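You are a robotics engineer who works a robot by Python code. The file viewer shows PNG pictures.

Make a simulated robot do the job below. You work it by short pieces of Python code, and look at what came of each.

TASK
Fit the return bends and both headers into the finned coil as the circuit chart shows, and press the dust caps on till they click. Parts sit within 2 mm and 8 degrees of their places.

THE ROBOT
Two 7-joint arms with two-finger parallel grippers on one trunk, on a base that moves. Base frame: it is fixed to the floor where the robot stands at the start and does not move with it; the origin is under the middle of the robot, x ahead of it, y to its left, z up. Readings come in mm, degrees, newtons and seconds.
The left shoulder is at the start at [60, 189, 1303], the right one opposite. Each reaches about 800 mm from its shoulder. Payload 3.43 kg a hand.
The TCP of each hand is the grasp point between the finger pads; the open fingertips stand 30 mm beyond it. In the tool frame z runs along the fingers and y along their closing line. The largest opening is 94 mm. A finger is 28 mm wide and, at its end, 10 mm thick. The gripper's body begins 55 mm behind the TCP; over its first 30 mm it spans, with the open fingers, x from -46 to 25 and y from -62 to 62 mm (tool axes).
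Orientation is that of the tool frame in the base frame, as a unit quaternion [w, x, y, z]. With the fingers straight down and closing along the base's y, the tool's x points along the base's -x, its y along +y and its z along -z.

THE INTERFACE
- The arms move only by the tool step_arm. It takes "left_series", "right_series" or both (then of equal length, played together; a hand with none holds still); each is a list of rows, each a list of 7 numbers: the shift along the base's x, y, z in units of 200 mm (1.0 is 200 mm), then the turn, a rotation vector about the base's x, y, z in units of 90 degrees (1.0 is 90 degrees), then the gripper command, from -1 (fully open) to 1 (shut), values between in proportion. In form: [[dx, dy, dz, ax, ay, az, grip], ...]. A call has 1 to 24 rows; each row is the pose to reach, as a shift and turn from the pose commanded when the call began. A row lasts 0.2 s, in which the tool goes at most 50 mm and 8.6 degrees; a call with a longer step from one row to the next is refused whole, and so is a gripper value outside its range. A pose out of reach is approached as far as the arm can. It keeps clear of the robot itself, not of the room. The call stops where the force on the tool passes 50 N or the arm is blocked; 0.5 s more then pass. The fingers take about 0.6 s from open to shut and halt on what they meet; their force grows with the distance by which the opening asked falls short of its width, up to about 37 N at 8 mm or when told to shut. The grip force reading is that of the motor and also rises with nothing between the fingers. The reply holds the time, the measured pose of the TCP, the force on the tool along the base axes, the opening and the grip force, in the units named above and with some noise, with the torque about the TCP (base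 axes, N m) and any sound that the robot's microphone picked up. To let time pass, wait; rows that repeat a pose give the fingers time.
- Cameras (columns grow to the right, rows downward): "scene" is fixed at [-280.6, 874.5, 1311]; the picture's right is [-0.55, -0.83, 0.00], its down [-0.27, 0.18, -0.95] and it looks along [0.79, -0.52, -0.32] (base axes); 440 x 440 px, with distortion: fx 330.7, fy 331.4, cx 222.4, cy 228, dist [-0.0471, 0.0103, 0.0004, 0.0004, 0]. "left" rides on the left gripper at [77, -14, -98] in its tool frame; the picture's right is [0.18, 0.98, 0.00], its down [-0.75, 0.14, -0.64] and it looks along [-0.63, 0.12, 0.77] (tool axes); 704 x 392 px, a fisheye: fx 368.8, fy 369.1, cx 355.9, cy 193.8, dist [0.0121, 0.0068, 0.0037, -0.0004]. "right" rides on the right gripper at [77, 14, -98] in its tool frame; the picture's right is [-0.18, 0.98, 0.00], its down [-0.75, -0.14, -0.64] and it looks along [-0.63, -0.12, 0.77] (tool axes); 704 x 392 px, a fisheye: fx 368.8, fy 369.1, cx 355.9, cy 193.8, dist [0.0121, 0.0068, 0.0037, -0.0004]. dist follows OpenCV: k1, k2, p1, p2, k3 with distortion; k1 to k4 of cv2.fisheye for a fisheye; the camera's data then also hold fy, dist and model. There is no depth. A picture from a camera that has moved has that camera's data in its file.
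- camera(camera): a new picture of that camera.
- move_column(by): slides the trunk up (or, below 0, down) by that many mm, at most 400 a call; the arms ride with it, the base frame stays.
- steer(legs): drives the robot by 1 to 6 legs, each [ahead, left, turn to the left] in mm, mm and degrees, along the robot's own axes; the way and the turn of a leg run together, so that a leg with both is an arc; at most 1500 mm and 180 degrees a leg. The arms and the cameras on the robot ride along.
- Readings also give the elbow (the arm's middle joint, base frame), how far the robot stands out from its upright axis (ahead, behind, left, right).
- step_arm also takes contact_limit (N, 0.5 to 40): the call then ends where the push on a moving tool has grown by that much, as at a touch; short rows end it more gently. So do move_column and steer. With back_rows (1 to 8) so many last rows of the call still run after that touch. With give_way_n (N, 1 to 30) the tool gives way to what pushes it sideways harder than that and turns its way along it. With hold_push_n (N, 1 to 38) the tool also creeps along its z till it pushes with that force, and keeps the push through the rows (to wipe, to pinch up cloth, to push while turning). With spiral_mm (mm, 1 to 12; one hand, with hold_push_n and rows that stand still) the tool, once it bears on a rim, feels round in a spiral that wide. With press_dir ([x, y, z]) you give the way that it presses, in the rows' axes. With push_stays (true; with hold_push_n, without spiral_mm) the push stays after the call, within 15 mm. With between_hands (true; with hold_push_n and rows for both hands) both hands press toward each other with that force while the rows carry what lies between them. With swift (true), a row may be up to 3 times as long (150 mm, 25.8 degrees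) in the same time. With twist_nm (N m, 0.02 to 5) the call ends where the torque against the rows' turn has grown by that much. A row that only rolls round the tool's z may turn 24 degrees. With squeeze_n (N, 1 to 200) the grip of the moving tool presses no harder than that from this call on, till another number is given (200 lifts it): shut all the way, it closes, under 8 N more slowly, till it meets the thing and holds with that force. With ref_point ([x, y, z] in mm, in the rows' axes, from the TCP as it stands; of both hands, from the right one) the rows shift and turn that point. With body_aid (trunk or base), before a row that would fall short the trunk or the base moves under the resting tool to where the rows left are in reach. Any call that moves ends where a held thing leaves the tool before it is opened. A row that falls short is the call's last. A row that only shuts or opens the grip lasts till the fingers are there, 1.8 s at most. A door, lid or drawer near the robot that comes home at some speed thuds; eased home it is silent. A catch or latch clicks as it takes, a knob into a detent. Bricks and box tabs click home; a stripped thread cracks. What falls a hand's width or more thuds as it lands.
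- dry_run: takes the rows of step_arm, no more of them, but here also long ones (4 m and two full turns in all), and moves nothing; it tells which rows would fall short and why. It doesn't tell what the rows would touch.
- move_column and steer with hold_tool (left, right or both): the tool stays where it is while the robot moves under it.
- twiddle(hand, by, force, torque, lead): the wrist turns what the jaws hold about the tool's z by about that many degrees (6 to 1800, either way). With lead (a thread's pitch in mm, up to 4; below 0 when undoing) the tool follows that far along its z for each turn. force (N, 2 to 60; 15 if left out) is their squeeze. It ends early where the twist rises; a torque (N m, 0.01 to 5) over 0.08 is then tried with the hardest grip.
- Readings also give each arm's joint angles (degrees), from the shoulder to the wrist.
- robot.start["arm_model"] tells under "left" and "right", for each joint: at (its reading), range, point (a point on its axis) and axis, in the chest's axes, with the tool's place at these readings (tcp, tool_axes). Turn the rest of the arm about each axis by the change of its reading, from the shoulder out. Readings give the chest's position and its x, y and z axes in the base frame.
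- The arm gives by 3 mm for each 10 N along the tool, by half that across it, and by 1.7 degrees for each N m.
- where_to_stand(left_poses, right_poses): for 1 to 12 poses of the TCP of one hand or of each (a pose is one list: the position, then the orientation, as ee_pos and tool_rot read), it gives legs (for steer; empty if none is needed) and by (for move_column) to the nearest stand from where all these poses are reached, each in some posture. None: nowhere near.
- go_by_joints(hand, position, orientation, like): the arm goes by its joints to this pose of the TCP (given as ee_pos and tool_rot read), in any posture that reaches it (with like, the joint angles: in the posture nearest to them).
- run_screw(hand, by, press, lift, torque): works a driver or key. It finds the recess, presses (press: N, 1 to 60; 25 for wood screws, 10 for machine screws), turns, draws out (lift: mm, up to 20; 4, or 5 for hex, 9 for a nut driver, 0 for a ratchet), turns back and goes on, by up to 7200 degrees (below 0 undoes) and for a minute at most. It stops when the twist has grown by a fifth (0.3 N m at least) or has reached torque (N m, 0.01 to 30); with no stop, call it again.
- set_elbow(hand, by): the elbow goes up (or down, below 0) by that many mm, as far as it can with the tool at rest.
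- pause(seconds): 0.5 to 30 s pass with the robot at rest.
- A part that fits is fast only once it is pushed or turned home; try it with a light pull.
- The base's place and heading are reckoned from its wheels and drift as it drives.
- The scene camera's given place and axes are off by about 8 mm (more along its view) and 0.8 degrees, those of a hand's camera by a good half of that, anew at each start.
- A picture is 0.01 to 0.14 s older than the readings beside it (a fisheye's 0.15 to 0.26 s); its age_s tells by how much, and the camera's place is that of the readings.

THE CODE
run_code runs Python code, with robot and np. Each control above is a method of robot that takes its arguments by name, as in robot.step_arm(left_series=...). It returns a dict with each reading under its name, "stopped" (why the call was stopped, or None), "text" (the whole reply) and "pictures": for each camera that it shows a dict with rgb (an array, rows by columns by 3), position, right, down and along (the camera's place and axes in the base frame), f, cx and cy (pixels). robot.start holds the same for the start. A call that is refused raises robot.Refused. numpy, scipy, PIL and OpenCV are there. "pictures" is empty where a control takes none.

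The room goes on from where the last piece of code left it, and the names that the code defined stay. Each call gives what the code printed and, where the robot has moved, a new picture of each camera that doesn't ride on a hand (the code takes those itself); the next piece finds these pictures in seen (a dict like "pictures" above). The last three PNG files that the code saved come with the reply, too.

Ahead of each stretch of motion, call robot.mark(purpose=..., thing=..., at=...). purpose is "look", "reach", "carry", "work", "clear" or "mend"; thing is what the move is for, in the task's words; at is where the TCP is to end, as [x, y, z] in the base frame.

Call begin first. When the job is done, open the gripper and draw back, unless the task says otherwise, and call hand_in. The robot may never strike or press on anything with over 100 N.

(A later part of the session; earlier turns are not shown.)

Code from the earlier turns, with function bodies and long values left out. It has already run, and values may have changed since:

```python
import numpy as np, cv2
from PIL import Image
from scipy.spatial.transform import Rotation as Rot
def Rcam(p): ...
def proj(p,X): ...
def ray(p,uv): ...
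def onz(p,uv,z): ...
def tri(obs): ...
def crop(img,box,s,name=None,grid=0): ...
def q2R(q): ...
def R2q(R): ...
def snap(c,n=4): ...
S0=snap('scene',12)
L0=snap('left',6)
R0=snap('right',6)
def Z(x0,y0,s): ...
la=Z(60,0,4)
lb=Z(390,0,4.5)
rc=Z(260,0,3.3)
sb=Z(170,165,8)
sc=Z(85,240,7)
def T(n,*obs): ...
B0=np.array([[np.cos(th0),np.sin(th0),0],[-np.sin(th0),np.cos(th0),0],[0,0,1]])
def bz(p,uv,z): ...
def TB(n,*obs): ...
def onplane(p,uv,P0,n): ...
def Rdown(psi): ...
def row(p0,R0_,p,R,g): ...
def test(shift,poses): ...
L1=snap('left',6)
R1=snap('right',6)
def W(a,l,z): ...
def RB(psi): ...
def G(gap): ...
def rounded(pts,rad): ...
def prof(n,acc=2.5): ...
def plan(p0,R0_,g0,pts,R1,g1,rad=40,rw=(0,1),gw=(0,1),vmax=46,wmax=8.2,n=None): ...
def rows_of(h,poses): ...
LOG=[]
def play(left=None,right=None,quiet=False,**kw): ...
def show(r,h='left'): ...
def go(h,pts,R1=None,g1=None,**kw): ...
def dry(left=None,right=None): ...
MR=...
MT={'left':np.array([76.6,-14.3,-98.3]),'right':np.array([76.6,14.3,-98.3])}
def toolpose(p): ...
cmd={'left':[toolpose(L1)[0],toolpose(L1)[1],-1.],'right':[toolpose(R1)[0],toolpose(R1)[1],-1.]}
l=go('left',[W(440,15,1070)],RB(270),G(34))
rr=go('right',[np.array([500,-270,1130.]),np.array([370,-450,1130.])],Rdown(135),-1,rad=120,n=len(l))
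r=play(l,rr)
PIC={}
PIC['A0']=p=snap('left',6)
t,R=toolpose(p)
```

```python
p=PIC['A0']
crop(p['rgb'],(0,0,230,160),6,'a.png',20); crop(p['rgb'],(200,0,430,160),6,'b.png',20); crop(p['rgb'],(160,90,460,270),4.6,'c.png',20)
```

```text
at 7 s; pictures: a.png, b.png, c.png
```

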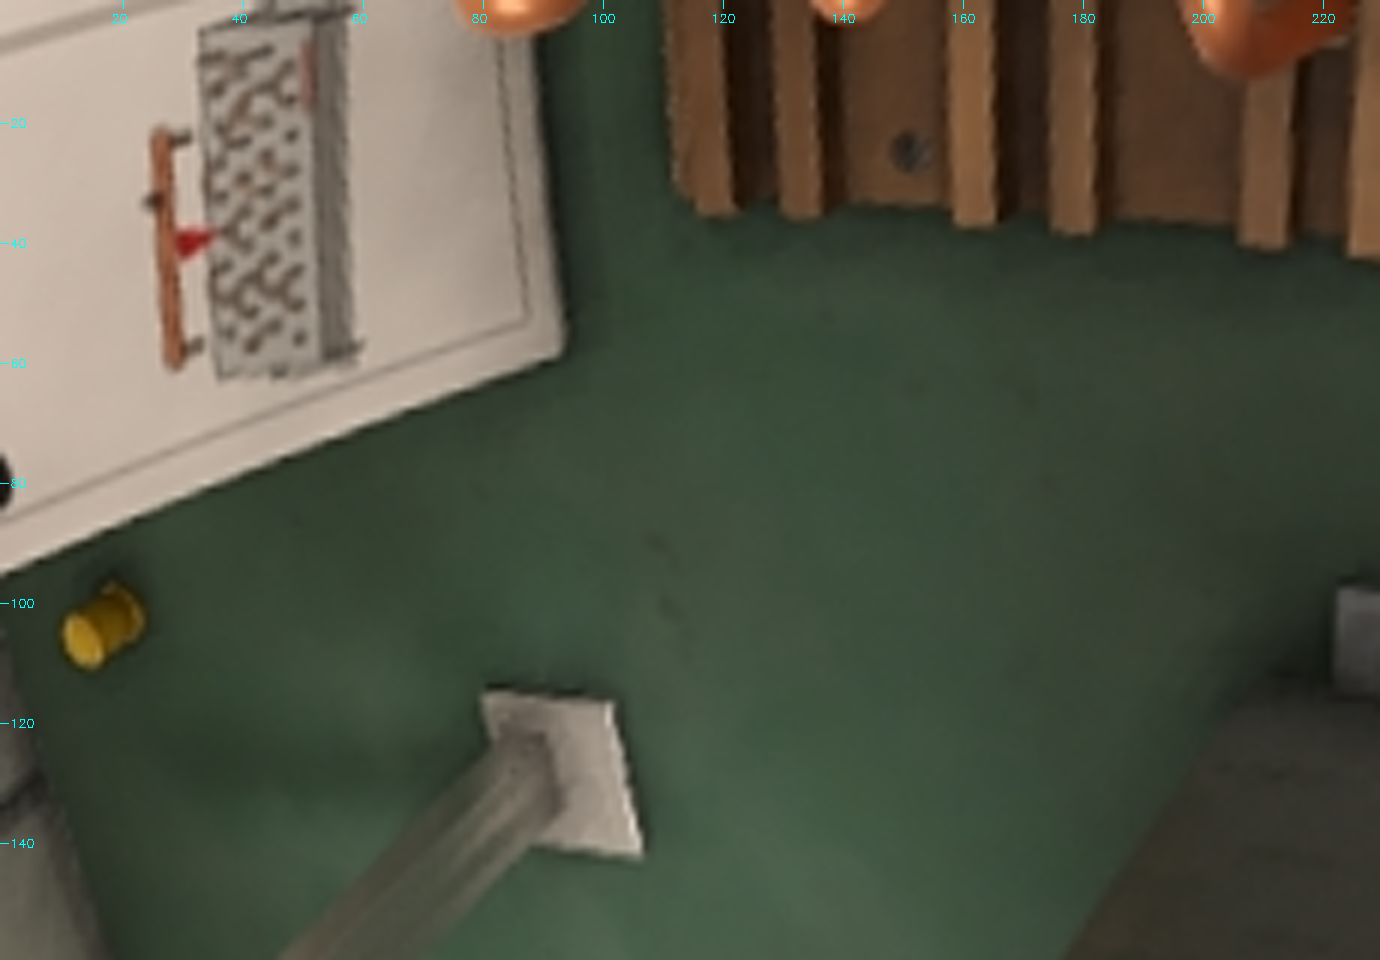

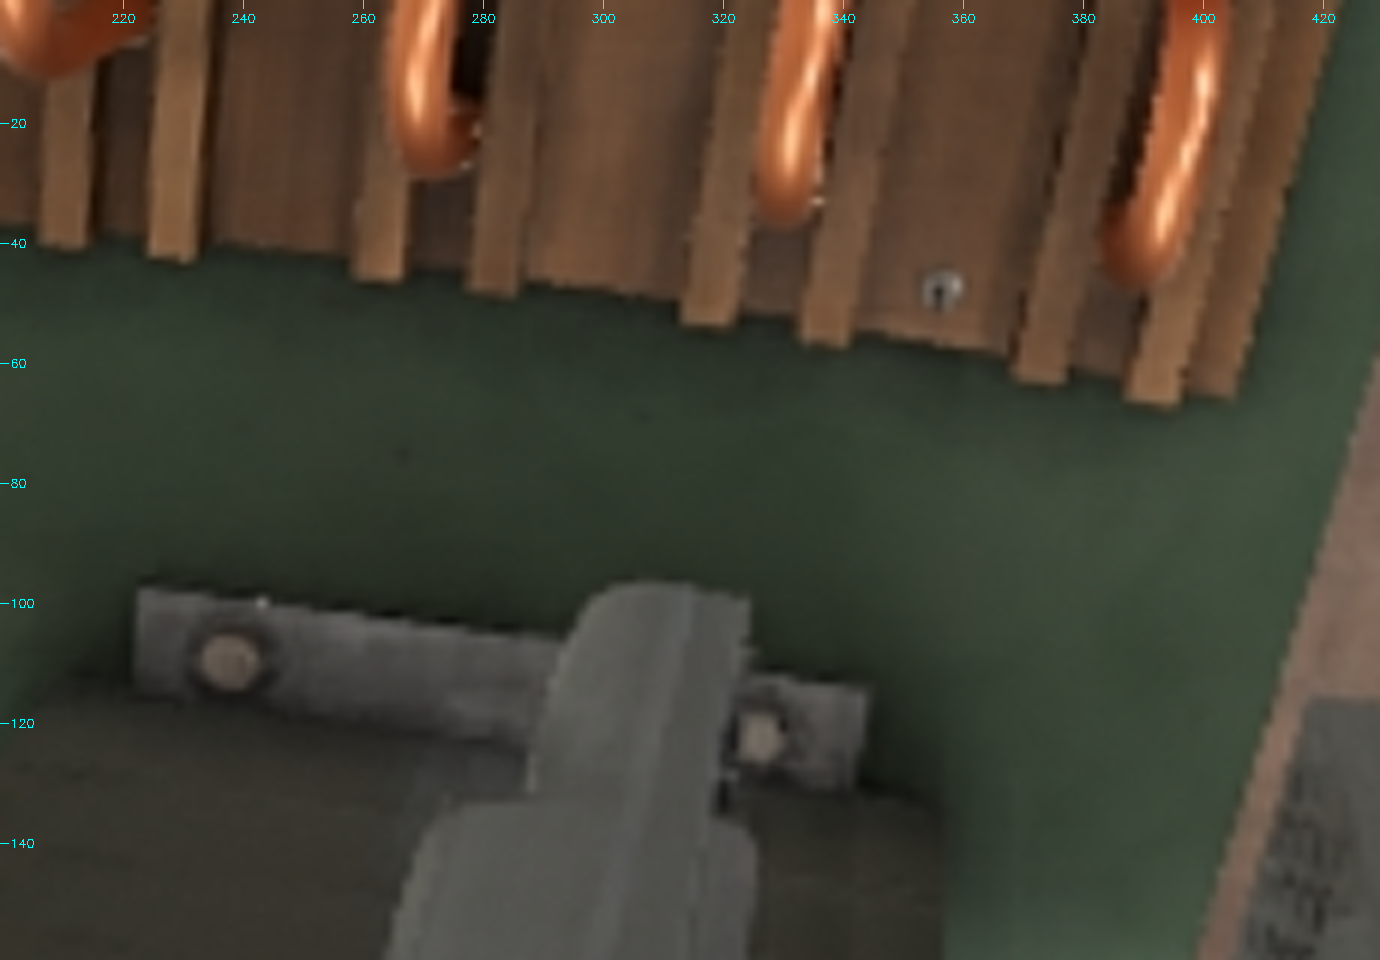

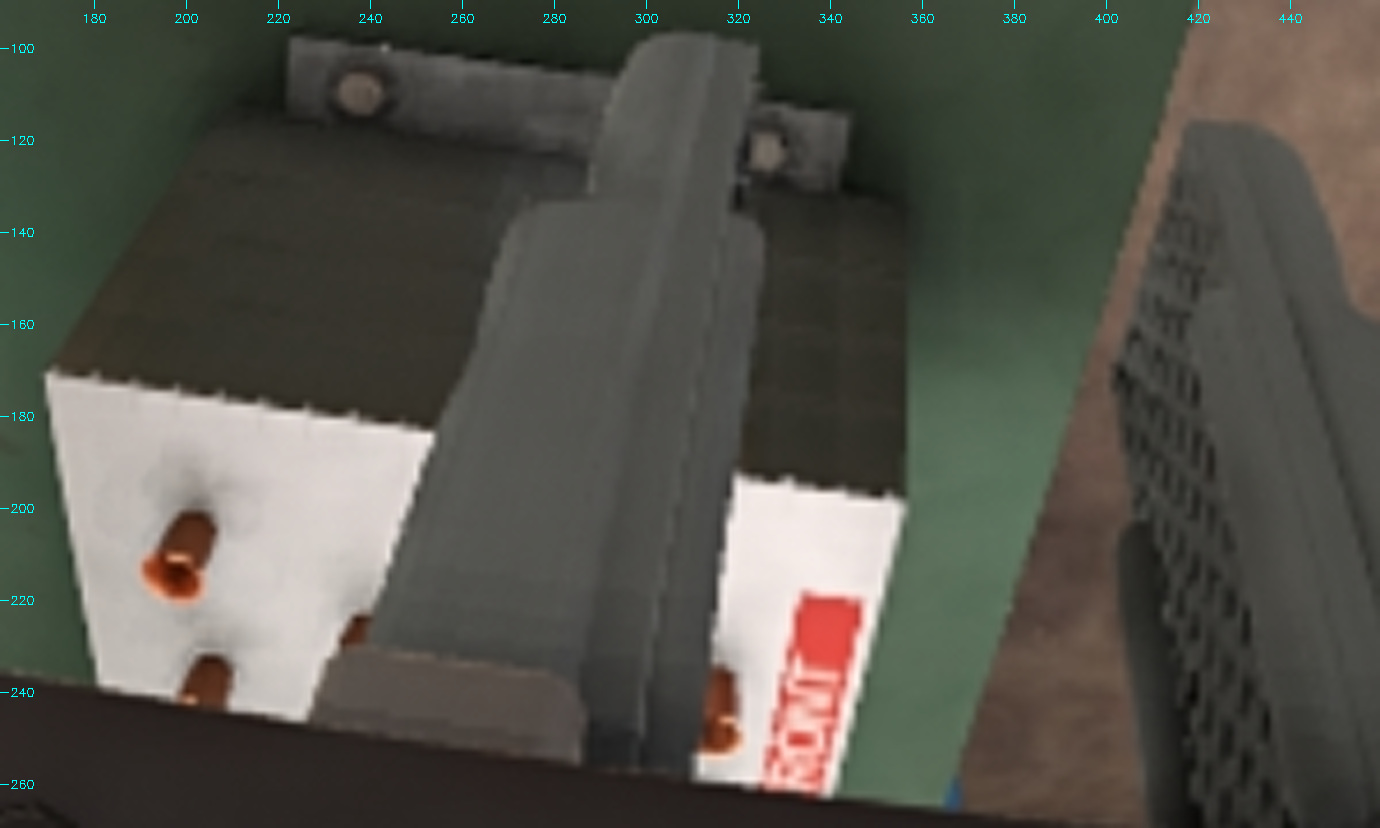

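```python
crop(L1['rgb'],(340,0,520,200),6,'a.png',20); crop(L1['rgb'],(100,0,280,130),7,'b.png',20); crop(R1['rgb'],(230,0,704,220),3,'c.png',20)
```

```text
at 7 s; pictures: a.png, b.png, c.png
```

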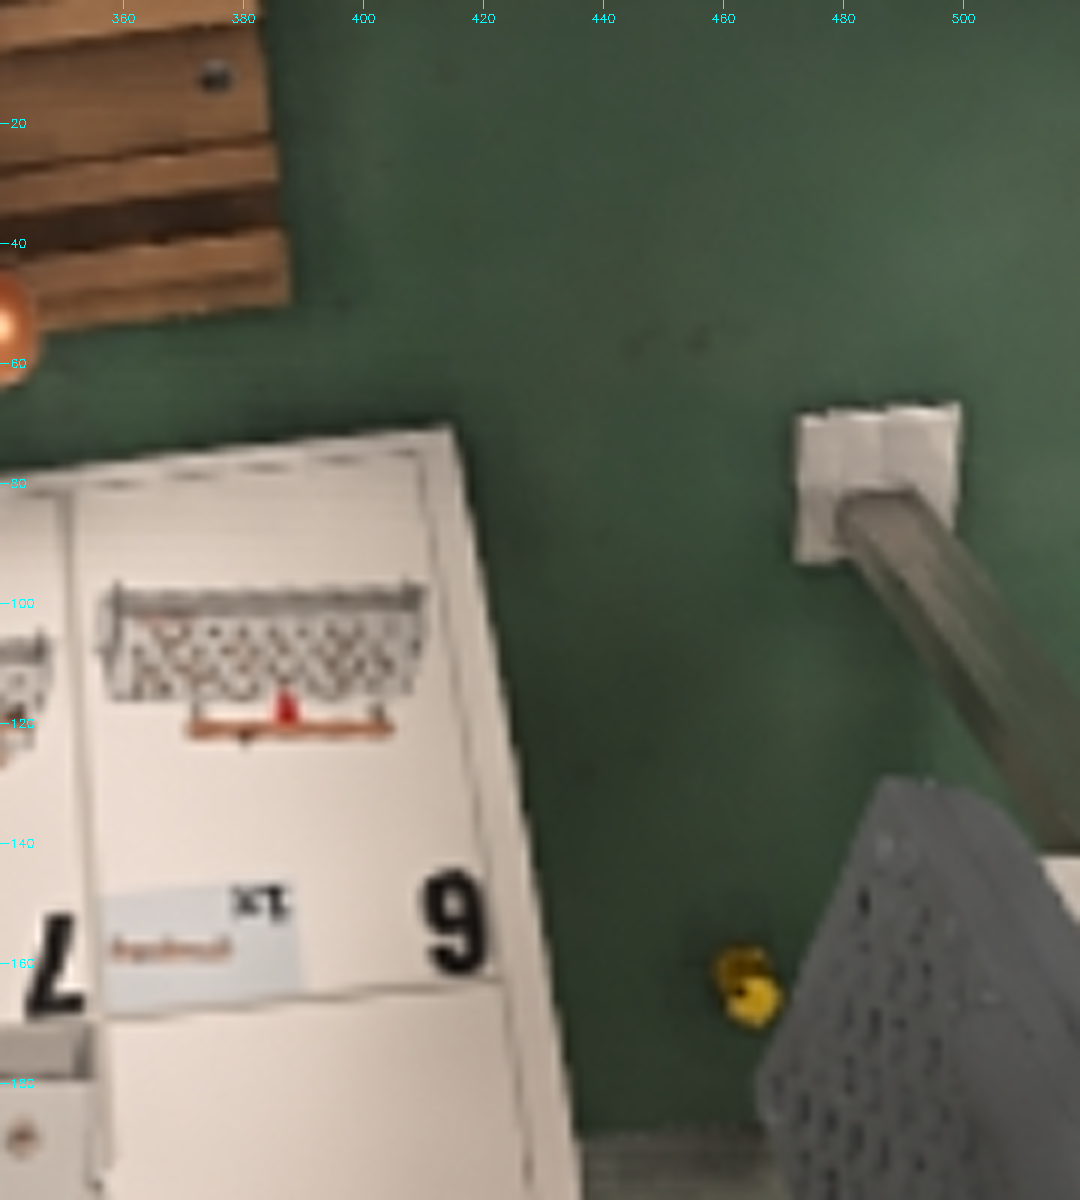

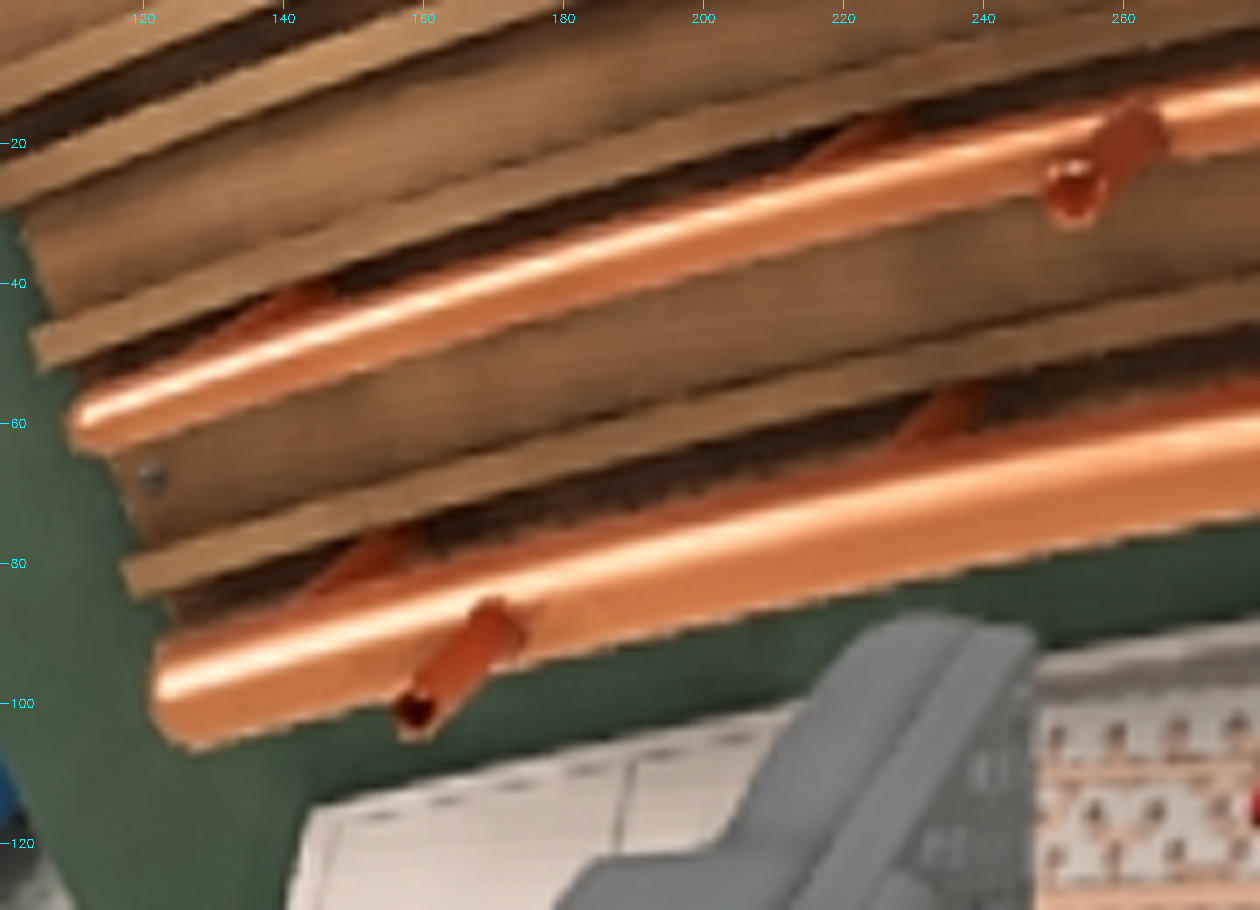

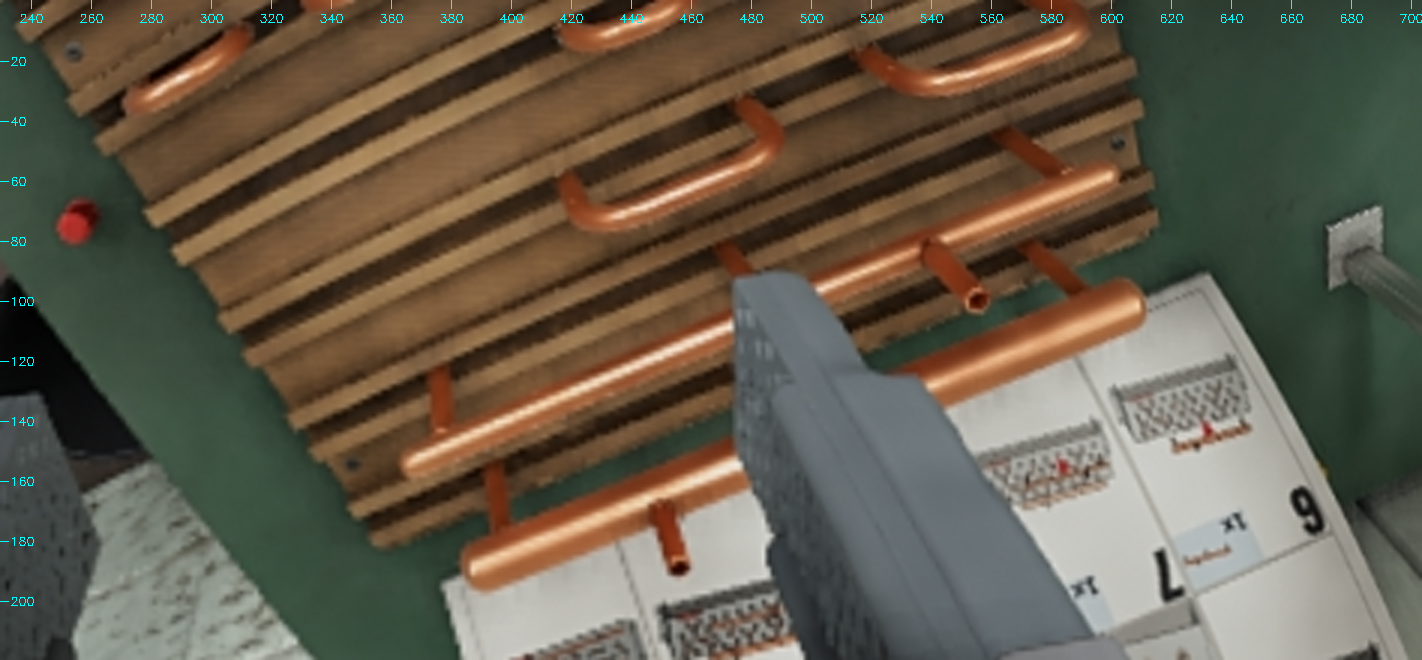

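```python
open('ba.py','w').write('''
from scipy.optimize import least_squares
def tube_local(r,c,pitch=45.):  # relative to r0c8, bench-like axes (a,l)
    return np.array([-r*pitch*np.sqrt(3)/2,(8-c)*pitch+(pitch/2 if r%2 else 0),0.])
def tube(r,c,coil=None):
    coil=COIL if coil is None else coil
    return coil[:3]+Rot.from_euler('z',coil[3],degrees=True).as_matrix()@tube_local(r,c,coil[4])
def withpose(p,pos,R):
    q=dict(p); q['position']=pos; q['right'],q['down'],q['along']=R[:,0],R[:,1],R[:,2]; return q
def rv(v): return Rot.from_rotvec(np.radians(v)).as_matrix()
def corrected(p,mount=None,ep=None,own=None):
    # gives the picture with its camera pose in BENCH axes
    h=p['cam']; m=MOUNT[h] if mount is None else mount[h]; ep=EPOCH if ep is None else ep
    R=Rcam(p); pos=p['position']
    if h=='scene': pos=B0@pos+m[:3]; R=rv(m[3:])@B0@R
    else:
        Rt=R@MR[h].T; pos=pos+Rt@m[:3]; R=Rt@rv(m[3:])@MR[h]
        pos=B0@pos; R=B0@R
        e=ep.get(p.get('epoch',1))
        if e is not None:
            E=rv([0,0,e[2]]); c=np.array([170.,-57,0]); pos=E@(pos-c)+c+np.array([e[0],e[1],0]); R=E@R
    if own is not None: pos=pos+own[:3]; R=rv(own[3:])@R
    return withpose(p,pos,R)
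def bundle(sig_own=(0.4,0.06),verbose=True):
    global MOUNT,EPOCH,COIL,LM,OWN
    pics=sorted({o[0] for o in OBS}); names=sorted({o[1] for o in OBS if isinstance(o[1],str)})
    for n in names:
        if n not in LM: LM[n]=tri([(corrected(PIC[o[0]]),o[2]) for o in OBS if o[1]==n])[0]
    eps=sorted(EPOCH); hp=[k for k in pics if PIC[k]['cam']!='scene']
    x0=np.r_[MOUNT['left'],MOUNT['right'],MOUNT['scene'],COIL,np.concatenate([EPOCH[e] for e in eps]),np.zeros(6*len(hp)),np.concatenate([LM[n] for n in names])]
    def un(x):
        m=dict(left=x[:6],right=x[6:12],scene=x[12:18]); coil=x[18:23]; i=23
        ep={e:x[i+3*k:i+3*k+3] for k,e in enumerate(eps)}; i+=3*len(eps)
        own={n:x[i+6*k:i+6*k+6] for k,n in enumerate(hp)}; i+=6*len(hp)
        lm={n:x[i+3*k:i+3*k+3] for k,n in enumerate(names)}
        return m,coil,ep,own,lm
    by={k:[o for o in OBS if o[0]==k] for k in pics}
    tl={k:np.array([tube_local(*o[1],1.) if not isinstance(o[1],str) else np.zeros(3) for o in by[k]]) for k in pics}
    uv={k:np.array([o[2] for o in by[k]]) for k in pics}; sg={k:np.array([o[3] for o in by[k]])[:,None] for k in pics}
    def f(x,raw=False):
        m,coil,ep,own,lm=un(x); out=[]; res={}; Rc=rv([0,0,coil[3]])
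        for k in pics:
            X=coil[:3]+tl[k]@Rc.T*coil[4]
            for i,o in enumerate(by[k]):
                if isinstance(o[1],str): X[i]=lm[o[1]]
            e=proj(corrected(PIC[k],m,ep,own.get(k)),X)-uv[k]; res[k]=e; out.append((e/sg[k]).ravel())
        if raw: return res
        for h,s in (('left',1),('right',1),('scene',2)): out.append(m[h]/np.array([2.5,2.5,2.5,.3,.3,.3])/s)
        for e in eps: out.append(ep[e]/np.array([4,4,.5]))
        for k in hp: out.append(own[k]/np.repeat(sig_own,3))
        out.append([(coil[4]-45)/0.03])
        out.append(EXTRA(m,coil,lm))
        return np.concatenate(out)
    s=least_squares(f,x0,loss='soft_l1',f_scale=2.)
    MOUNT,COIL,EPOCH,OWN,LM=un(s.x)
    sd=np.sqrt(np.diag(np.linalg.inv(s.jac.T@s.jac)))
    if verbose:
        for h,i in (('left',0),('right',6),('scene',12)): print(h,MOUNT[h],'+-',sd[i:i+6])
        print('coil',COIL,'+-',sd[18:23],'epochs',EPOCH)
        res=f(s.x,True)
        for k in pics: print(k,len(res[k]),'rms %.2f max %.2f'%(np.sqrt((res[k]**2).mean()),np.abs(res[k]).max()),by[k][np.abs(res[k]).max(1).argmax()][1],OWN.get(k))
''')
exec(open('ba.py').read())
PIC.update(S0=S0,L0=L0,R0=R0,L1=L1,R1=R1); L0['epoch']=0; R0['epoch']=0
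MOUNT={h:np.zeros(6) for h in ('left','right','scene')}; EPOCH={0:np.zeros(3)}; COIL=np.array([572,194,922,0,45.]); LM={}
EXTRA=lambda m,coil,lm:np.array([(lm['sNR'][2]-lm['sNL'][2])/.2,(lm['sFR'][2]-lm['sNL'][2])/.2,(lm['sFL'][2]-lm['sNL'][2])/.2,(lm['cFR'][2]-lm['cNR'][2])/.2,(lm['boltF'][2]-lm['boltN'][2])/.2])
Aa=Z(0,0,6);Ab=Z(200,0,6);Ac=Z(160,90,4.6);l1a=Z(340,0,6);l1b=Z(100,0,7);r1=Z(230,0,3)
OBS=[]
def ob(n,sig=0.4,**k):
    for pic,uv in k.items(): OBS.append((pic,n,np.array(uv),sig))
ob('sNR',L0=la(101,199),R0=rc(116,480),R1=r1(73,51))
ob('sFL',L0=la(1166,535),R0=rc(1071,526),A0=Aa(910,151),L1=l1a(215,77),R1=r1(1118,144))
ob('sFR',R0=rc(359,801),L1=l1b(150,478),R1=r1(352,465))
ob('sNL',R0=rc(992,95),A0=Ab(941,289))
ob('red',0.6,L0=la(82,366),R0=rc(116,626),R1=r1(73,227))
ob('yel',0.6,L0=lb(184,1100),R0=rc(1250,763),S0=sc(502,122),A0=Aa(84,644),L1=l1a(753,1003))
ob('boltF',L0=lb(81,272),R0=rc(1213,274),A0=Ab(231,661))
ob('boltN',R0=rc(1189,61),A0=Ab(760,739))
ob('cFR',L0=lb(191,551),R0=rc(1388,469),A0=Ac(46,371))
ob('cNR',0.6,S0=sc(1312,203),R0=rc(1389,44),A0=Ac(906,500))
ob('pf1',0.5,L0=lb(208,772),A0=Aa(613,702),L1=l1a(797,416),R1=r1(1326,228),R0=rc(1268,563))
ob('pf2',0.5,L0=lb(315,764),A0=Aa(644,857),L1=l1a(962,402),R1=r1(1383,206),R0=rc(1329,538))
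ob('pf3',0.5,L0=lb(210,857),A0=Aa(482,690),L1=l1a(795,564),R1=r1(1328,291),R0=rc(1269,613))
ob('sheetBL',0.6,L0=la(1305,703),A0=Aa(564,352),L1=l1a(453,426),R1=r1(1209,273),R0=rc(1147,613))
ob('sheetBR',0.6,L1=l1b(312,808),R1=r1(442,583))
ob('arrow6',0.6,L0=la(1204,884),A0=Aa(192,243),L1=l1a(287,711),R1=r1(1207,430))
ob('stubThin',0.5,L0=la(755,688),S0=sb(668,530),L1=l1b(1073,190),R1=r1(977,300))
ob('stubThick',0.5,S0=sb(727,434),L1=l1b(416,712),R1=r1(679,565))
for r_,lst in {0:[(342,456),(517,443),(680,433),(832,429),(970,427),(1100,425),(1214,425),(1318,426)],1:[(436,299),(613,293),(775,289),(930,289),(1066,291),(1189,296),(1300,301)],2:[(342,142),(533,134),(711,134),(873,138),(1023,145),(1155,154),(1274,164),(1381,177)]}.items():
    for i,u in enumerate(lst): OBS.append(('L0',(r_,8-i),np.array(lb(*u)),0.4))
for r_,lst in {0:[(975,96),(908,128),(838,164),(761,200),(678,236),(590,280),(493,326),(390,377),(277,432)],3:[(1171,187),(1106,225),(1036,266),(959,310),(876,359),(786,412),(688,468),(580,533),(461,602)]}.items():
    for i,u in enumerate(lst): OBS.append(('S0',(r_,8-i),np.array(sc(*u)),0.5))
OBS.append(('A0',(0,8),np.array(Ac(172,578)),0.5))
bundle()
for k,v in LM.items(): print(k,v)
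```

```text
left [-1.85  0.36  0.35  0.44  0.43  0.43] +- [0.97 0.98 1.76 0.08 0.12 0.21]
right [ 1.85 -5.7   0.17  0.35 -0.2  -0.18] +- [1.32 1.64 1.79 0.13 0.14 0.21]
scene [-9.81  6.99  2.31 -0.68  0.21 -0.14] +- [4.16 2.62 3.14 0.15 0.21 0.22]
coil [563.29 189.08 925.21  -0.7   44.99] +- [1.08 1.05 1.91 0.21 0.03] epochs {0: array([-5.49,  0.66, -0.08])}
A0 13 rms 0.31 max 0.82 (0, 8) [ 0.05 -0.   -0.19 -0.02 -0.03  0.01]
L0 35 rms 0.22 max 0.71 (1, 6) [ 0.04  0.3   0.45  0.05 -0.03 -0.01]
L1 11 rms 0.26 max 0.59 yel [ 0.02 -0.25 -0.23 -0.04  0.02 -0.01]
R0 14 rms 0.39 max 0.91 yel [-0.09 -0.29  0.11 -0.04 -0.02 -0.  ]
R1 12 rms 0.21 max 0.54 sheetBL [ 0.02  0.21 -0.12  0.02  0.02  0.01]
S0 22 rms 0.20 max 0.65 yel None
arrow6 [784.02  44.9  859.13]
boltF [555.56 141.48 797.51]
boltN [452.7  143.3  797.52]
cFR [594.76 154.16 908.09]
cNR [414.99 155.93 908.09]
pf1 [754.49 174.88 791.82]
pf2 [752.96 214.75 795.13]
pf3 [792.77 174.51 793.42]
red [ 491.27 -377.93  806.66]
sFL [659.34  47.33 799.16]
sFR [ 654.75 -339.57  799.19]
sNL [434.67  49.68 799.18]
sNR [ 430.61 -336.8   799.18]
sheetBL [748.77  91.61 794.61]
sheetBR [ 742.2  -336.91  795.57]
stubThick [ 684.19 -213.45  916.82]
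stubThin [629.7  -78.36 911.31]
yel [912.87 161.77 807.11]
at 7 s; pictures: none, as the robot has not moved
```

```python
open('fit.py','w').write('''
from scipy.ndimage import map_coordinates, gaussian_filter
def cp(k): return corrected(PIC[k],own=OWN.get(k))
def bend_line(span=45.,R=22.5,leg=8.,n=24):
    # centre line in its own axes: x along the span, z up, apex of the centre line at 0
    pts=[]; h=span/2-R
    for z in np.linspace(-R-leg,-R,5)[:-1]: pts.append([-span/2,0,z])
    for t in np.linspace(np.pi,np.pi/2,n//2,endpoint=False): pts.append([-h+R*np.cos(t),0,-R+R*np.sin(t)])
    if h>0.5:
        for x in np.linspace(-h,h,10,endpoint=False): pts.append([x,0,0])
    for t in np.linspace(np.pi/2,0,n//2+1): pts.append([h+R*np.cos(t),0,-R+R*np.sin(t)])
    for z in np.linspace(-R,-R-leg,5)[1:]: pts.append([span/2,0,z])
    return np.array(pts)
def sil(p,C,r):
    T=np.gradient(C,axis=0); T/=np.linalg.norm(T,axis=1)[:,None]
    V=C-p['position']; V/=np.linalg.norm(V,axis=1)[:,None]
    N=np.cross(T,V); s=np.linalg.norm(N,axis=1); N/=np.maximum(s,1e-6)[:,None]
    c=proj(p,C); e=np.r_[proj(p,C+N*r),proj(p,C-N*r)]; n=e-np.r_[c,c]; n/=np.linalg.norm(n,axis=1)[:,None]
    return e,n,np.r_[s,s]
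def redness(p):
    im=p['rgb']; return np.log((im[...,0]+12)/(im[...,1]+12))*100
def edges(F,e,n,w=3.,step=.25):
    t=np.arange(-w-1,w+1.01,step); X=e[:,None,:]+n[:,None,:]*t[None,:,None]
    v=map_coordinates(F,[X[...,1],X[...,0]],order=3 if F.size<1 else 1,mode='nearest')
    k=int(1/step); g=v[:,:-2*k]-v[:,2*k:]; tt=t[k:-k]
    i=g.argmax(1); gm=g.max(1); off=np.zeros(len(e))
    for j in range(len(e)):
        sl=slice(max(0,i[j]-4),i[j]+5); ww=np.maximum(g[j,sl]-0.5*gm[j],0)+1e-9; off[j]=(ww*tt[sl]).sum()/ww.sum()
    ok=(i>0)&(i<len(tt)-1)&(e[:,0]>3)&(e[:,0]<F.shape[1]-4)&(e[:,1]>3)&(e[:,1]<F.shape[0]-4)
    return off,gm,ok
def overlay(p,pts,box,s,name=None,cols=None):
    a=crop(p['rgb'],box,s,None,20)
    for i,q in enumerate(pts):
        col=[(0,255,0),(0,255,255),(255,0,255),(255,255,0)][i%4] if cols is None else cols[i]
        for u in np.atleast_2d(q):
            if np.isfinite(u).all() and abs(u).max()<2000: cv2.circle(a,(int(round(((u[0]-box[0]+.5)*s-.5)*16)),int(round(((u[1]-box[1]+.5)*s-.5)*16))),20,col,-1,cv2.LINE_AA,4)
    if name: Image.fromarray(a).save(name)
    return a
def place(C,x,yaw=89.35,lean=0.,pitch=0.): return C@(rv([0,0,yaw])@rv([lean,0,0])@rv([0,pitch,0])).T+np.array(x)
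''')
exec(open('fit.py').read())
SB=bend_line()
ap={}
for nm,o in dict(b00=[('R0',rc(915,97)),('S0',sb(1012,872))],b04=[('R0',rc(158,437)),('S0',sb(1297,652)),('L0',la(112,122))],b10=[('R0',rc(953,235)),('S0',sb(888,832)),('L0',la(950,57))],b14=[('R0',rc(228,545)),('S0',sb(1188,628)),('L0',la(165,262))],b22=[('R0',rc(632,504)),('S0',sb(945,688)),('L0',la(555,313))]).items():
    ap[nm]=tri([(cp(k),u) for k,u in o])[0]; print(nm,ap[nm])
TRAY={(i,j):np.array([406.5+56*i-0.011*76*j,10-76*j-0.6*i,830.]) for i in range(3) for j in range(5 if i<2 else 3)}
for k,box,s,nm in (('R0',(270,0,600,200),4.2,'a.png'),('L0',(60,0,360,110),4.6,'b.png'),('A0',(240,0,430,80),7,'c.png')):
    p=cp(k); overlay(p,[sil(p,place(SB,x),4.76)[0] for x in TRAY.values()],box,s,nm,cols=[(0,255,0)]*13)
```

```text
b00 [407.13   5.52 835.56]
b04 [ 401.   -288.    841.39]
b10 [463.5    8.91 835.96]
b14 [ 457.33 -291.61  839.03]
b22 [ 516.93 -143.52  838.09]
at 7 s; pictures: a.png, b.png, c.png
```

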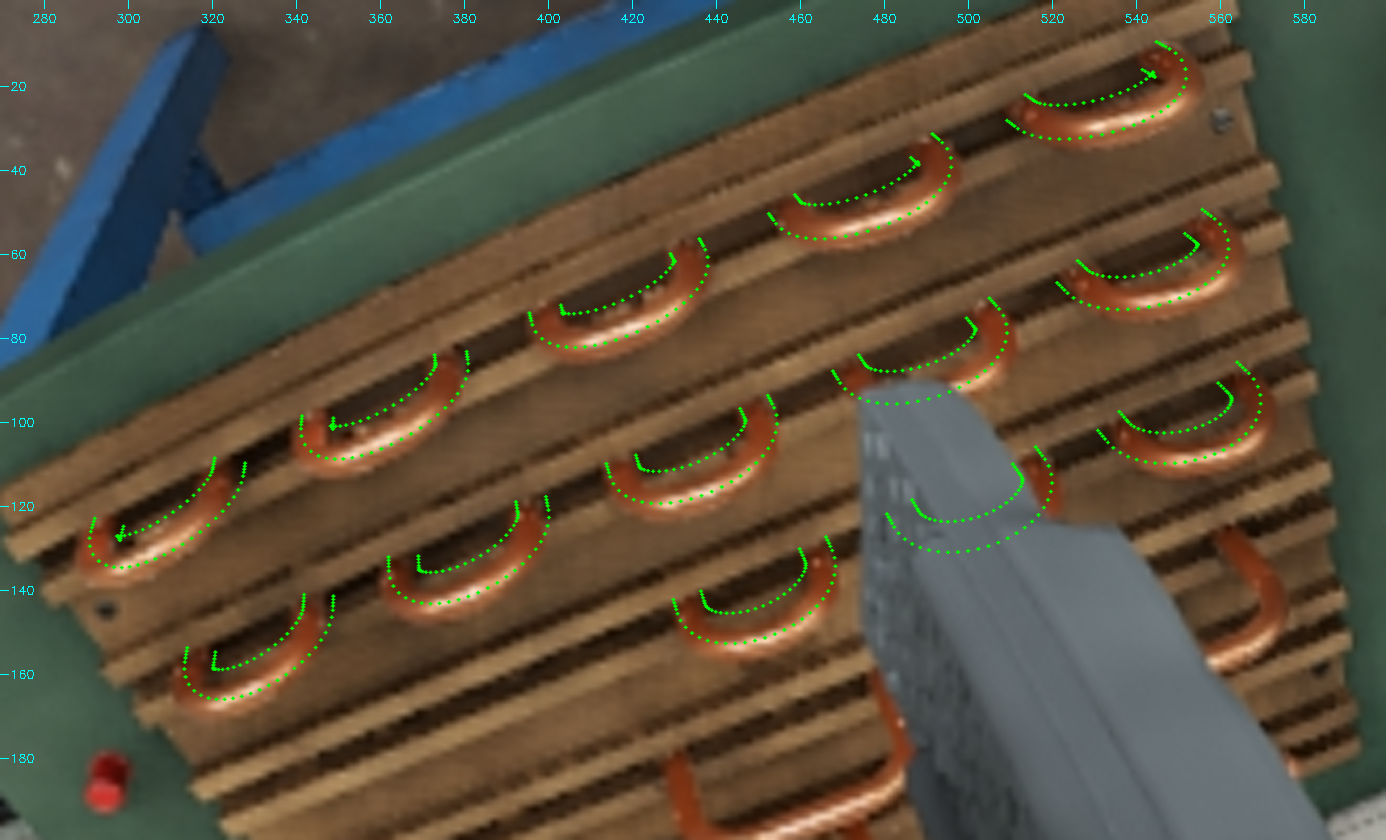

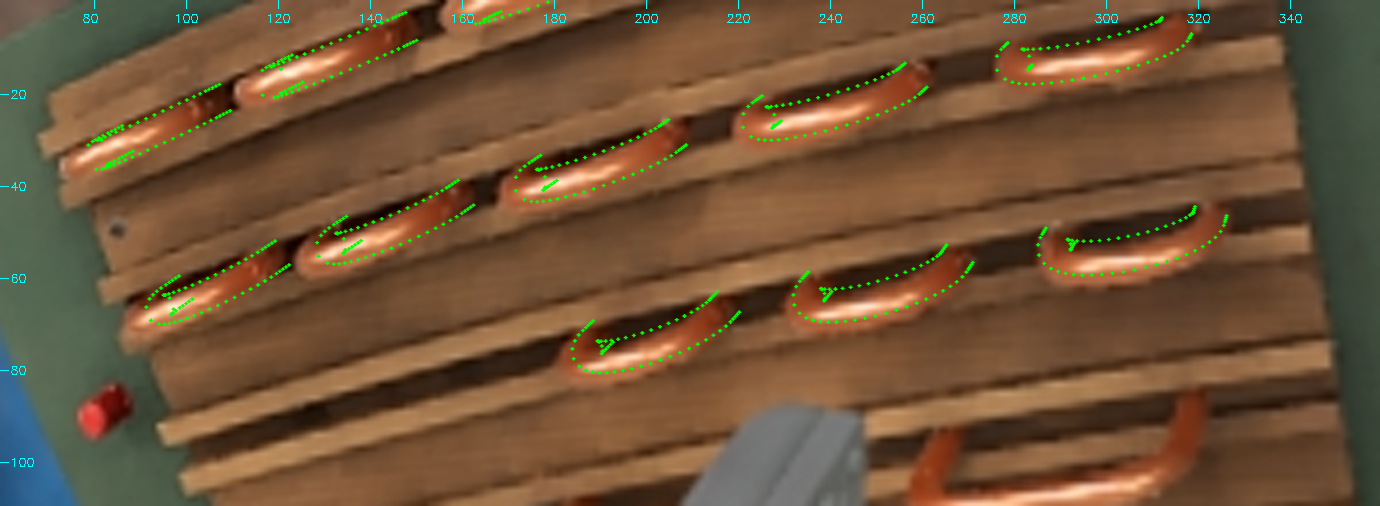

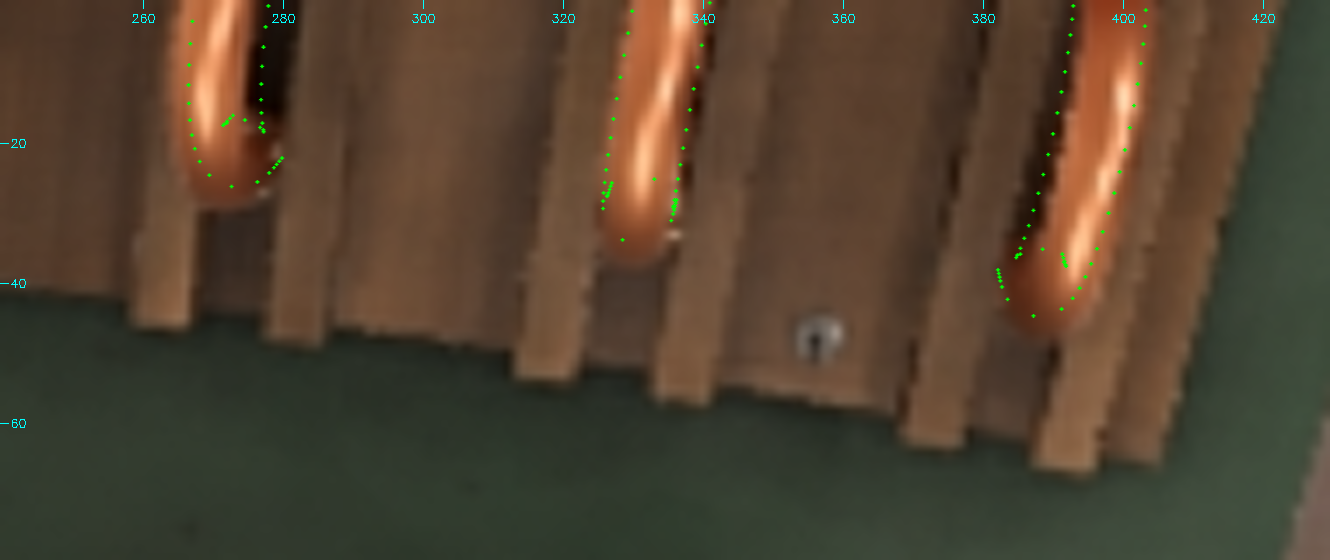

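```python
def chroma(p):
    im=p['rgb']; return gaussian_filter(im[...,0]-im[...,1],0.4)
def fit_tube(model,x0,views,prior,iters=(3,2,1.5,1.2),thr=10,mask=None,feat=chroma):
    # model(x)->(centre line, radius); views: list of corrected pictures
    x=np.array(x0,float); Fs=[feat(p) for p in views]
    for w in iters:
        data=[]
        for p,F in zip(views,Fs):
            C,r=model(x); e,n,s=sil(p,C,r); off,gm,ok=edges(F,e,n,w); ok&=(gm>thr)&(s>0.45)
            if mask is not None: ok&=mask(p,e,np.r_[C,C])
            data.append((p,e+n*off[:,None],n,ok))
        def f(y):
            C,r=model(y); return np.concatenate([(((sil(p,C,r)[0]-t)*n).sum(1)[ok])/0.5 for p,t,n,ok in data]+[(y-np.array(x0))/np.array(prior)])
        s_=least_squares(f,x,loss='soft_l1',f_scale=1.); x=s_.x
    N=sum(d[3].sum() for d in data)
    return x,np.sqrt(np.mean(s_.fun[:max(N,1)]**2))*0.5,N,data
views=[cp('R0'),cp('L0'),cp('A0'),cp('R1')]
for k,x in TRAY.items():
    y,e,N,_=fit_tube(lambda y:(place(SB,y[:3]),y[3]),[x[0],x[1]+0.5-k[1]*0.3,836,4.76],views,[3,3,3,.5]); print(k,y,round(e,2),N); TRAY[k]=y[:3]
for k,box,s,nm in (('R0',(270,0,600,200),4.2,'a.png'),('L0',(60,0,360,110),4.6,'b.png'),('A0',(240,0,430,80),7,'c.png')):
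    p=cp(k); overlay(p,[sil(p,place(SB,x),4.76)[0] for x in TRAY.values()],box,s,nm,cols=[(0,255,0)]*13)
```

```text
(0, 0) [406.29  11.39 839.76   4.63] 0.23 75
(0, 1) [407.01 -65.46 835.68   5.03] 0.18 38
(0, 2) [ 405.03 -143.01  837.97    5.06] 0.28 48
(0, 3) [ 404.18 -220.59  838.24    4.81] 0.32 81
(0, 4) [ 403.29 -297.96  837.98    4.63] 0.31 100
(1, 0) [462.44  10.92 839.22   4.72] 0.24 117
(1, 1) [461.89 -66.46 838.24   4.92] 0.25 77
(1, 2) [ 461.15 -143.7   837.84    4.85] 0.27 101
(1, 3) [ 460.21 -221.43  838.07    4.78] 0.25 108
(1, 4) [ 459.4  -298.43  837.37    4.81] 0.25 138
(2, 0) [518.72  10.26 838.81   4.75] 0.24 117
(2, 1) [517.7  -66.83 838.71   4.86] 0.25 53
(2, 2) [ 516.99 -144.21  838.66    4.76] 0.24 139
at 7 s; pictures: a.png, b.png, c.png
```

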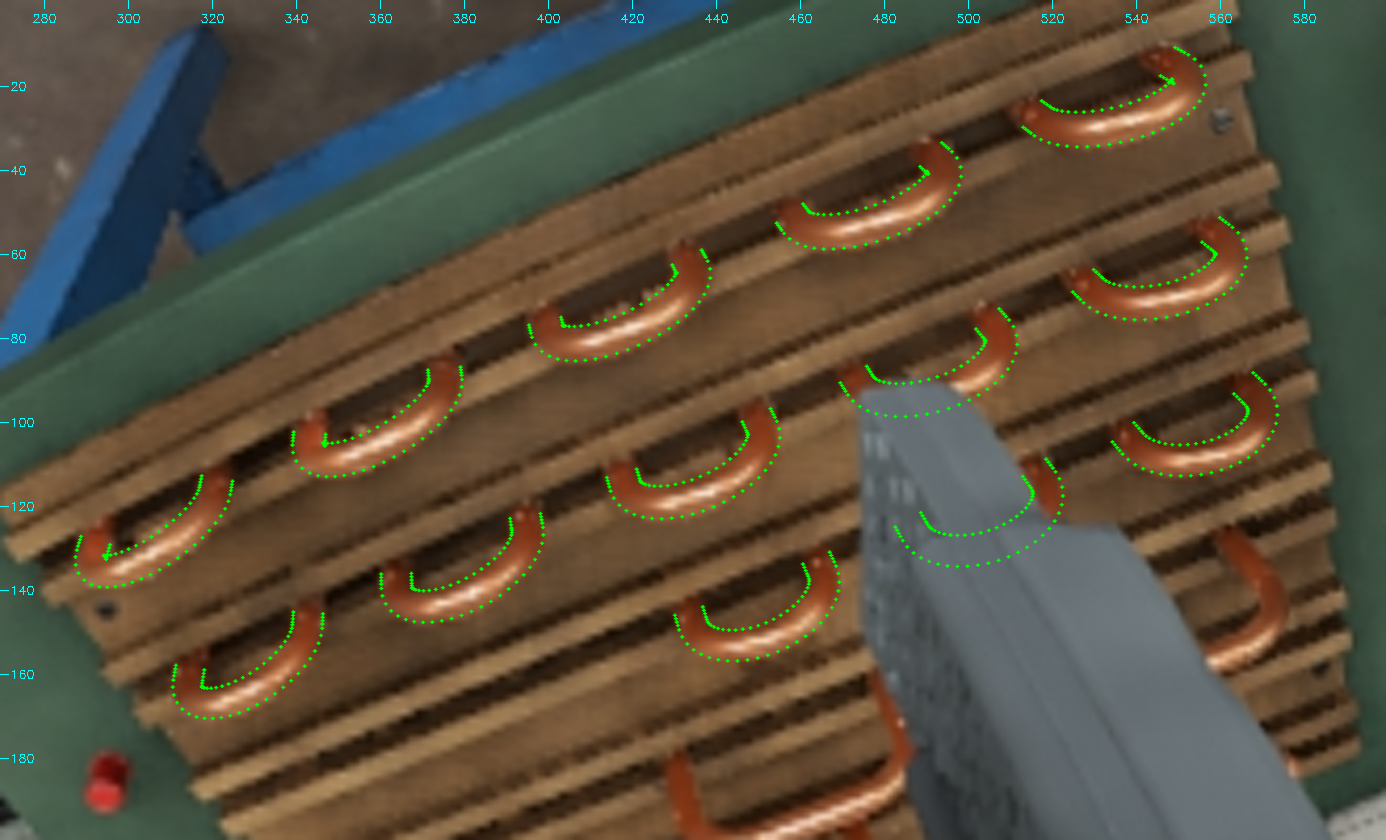

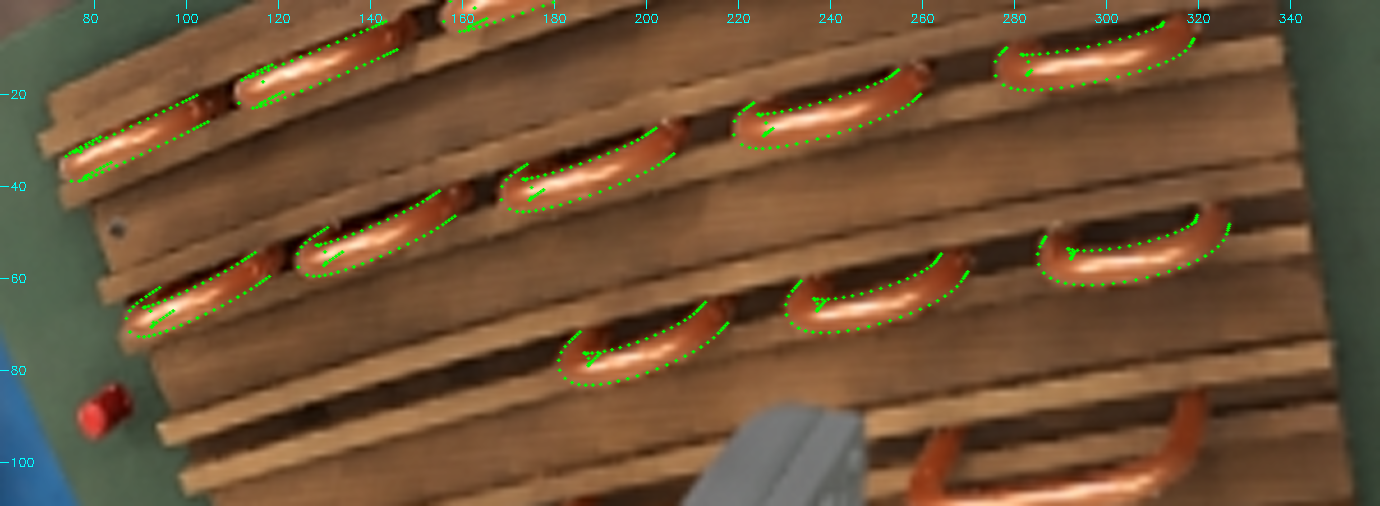

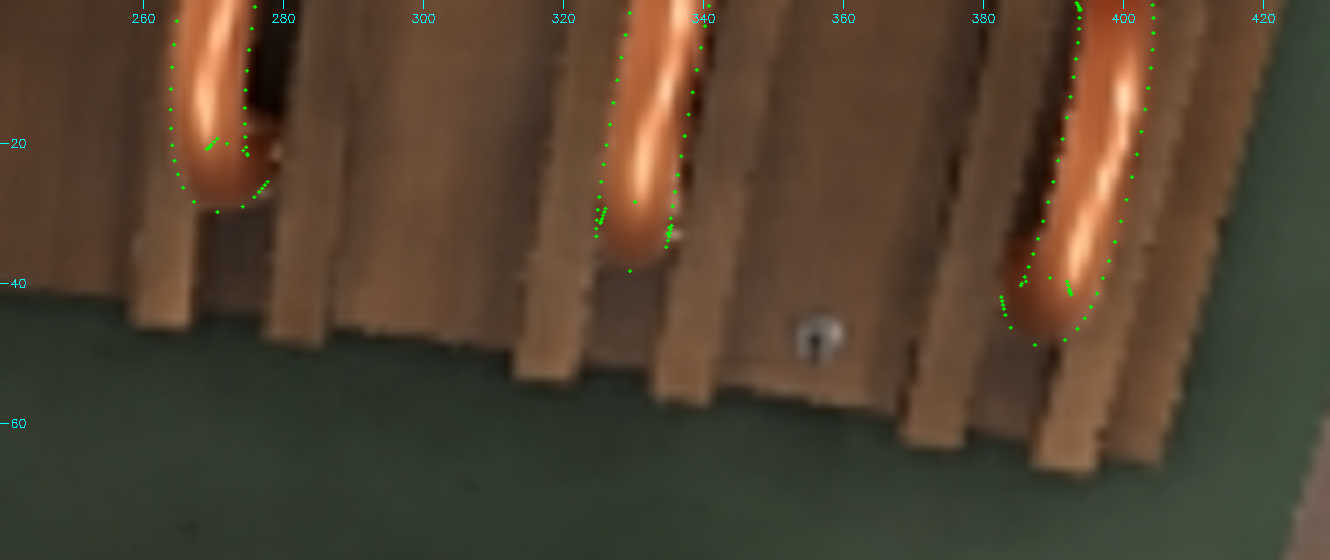

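```python
def toolcam(p):
    # the picture with its camera pose in TOOL axes
    h=p['cam']; m=MOUNT[h]; return withpose(p,MT[h]+m[:3],rv(m[3:])@MR[h])
def fingerpts(gap):
    out=[]
    for s in (-1,1):
        for x in np.linspace(-14,14,15): out.append([x,s*gap/2,30])
        for z in np.linspace(-10,30,21): out.append([14,s*gap/2,z]); out.append([-14,s*gap/2,z])
        for y in np.linspace(0,10,6): out.append([14,s*(gap/2+y),30])
    return np.array(out)
overlay(PIC['A0'],[proj(toolcam(PIC['A0']),fingerpts(34.9))],(260,80,490,260),6,'a.png')
overlay(L0,[proj(toolcam(L0),fingerpts(94.1))],(190,70,550,260),4,'b.png')
for i in range(3):
    for j in range(5 if i<2 else 3): TRAY[i,j]=np.array([406.6+56.1*i-0.84*j,11.5-77.3*j-0.62*i,838.5])
YAW=-0.68
t,R=toolpose(PIC['A0']); cmd['left'][0]=t; cmd['left'][1]=R
robot.mark(purpose="reach",thing="short return bend",at=list(W(406.6,11.5,855)))
r=play(go('left',[W(406.6,11.5,885)],RB(270+YAW),G(30)))
PIC['A1']=p=snap('left',4); t,R=toolpose(p); print(B0@t,Rot.from_matrix(R@RB(270+YAW).T).as_rotvec(degrees=True),r['left_joint angles'],r['chest position'])
p=cp('A1'); overlay(p,[sil(p,place(SB,x),4.76)[0] for x in TRAY.values()],(0,0,704,300),2,'c.png',cols=[(0,255,0)]*13);
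```

```text
left t 8.8 pos [406.71  11.65 885.5 ] F [ 0.7  -0.44  0.5 ] T [0.03 0.01 0.01] gap 30.1 0.0 | stop: None ["left joints allow a turn about the tool's z of: [290.0, -40.0]"]
[406.18  11.52 885.2 ] [-0.01 -0.15  0.05] [-18.1, 41.1, 63.7, 104.2, 0.1, -29.3, 126.0] [180.6, -3.0, 1297.6]
at 9 s; pictures: scene, a.png, b.png, c.png
```

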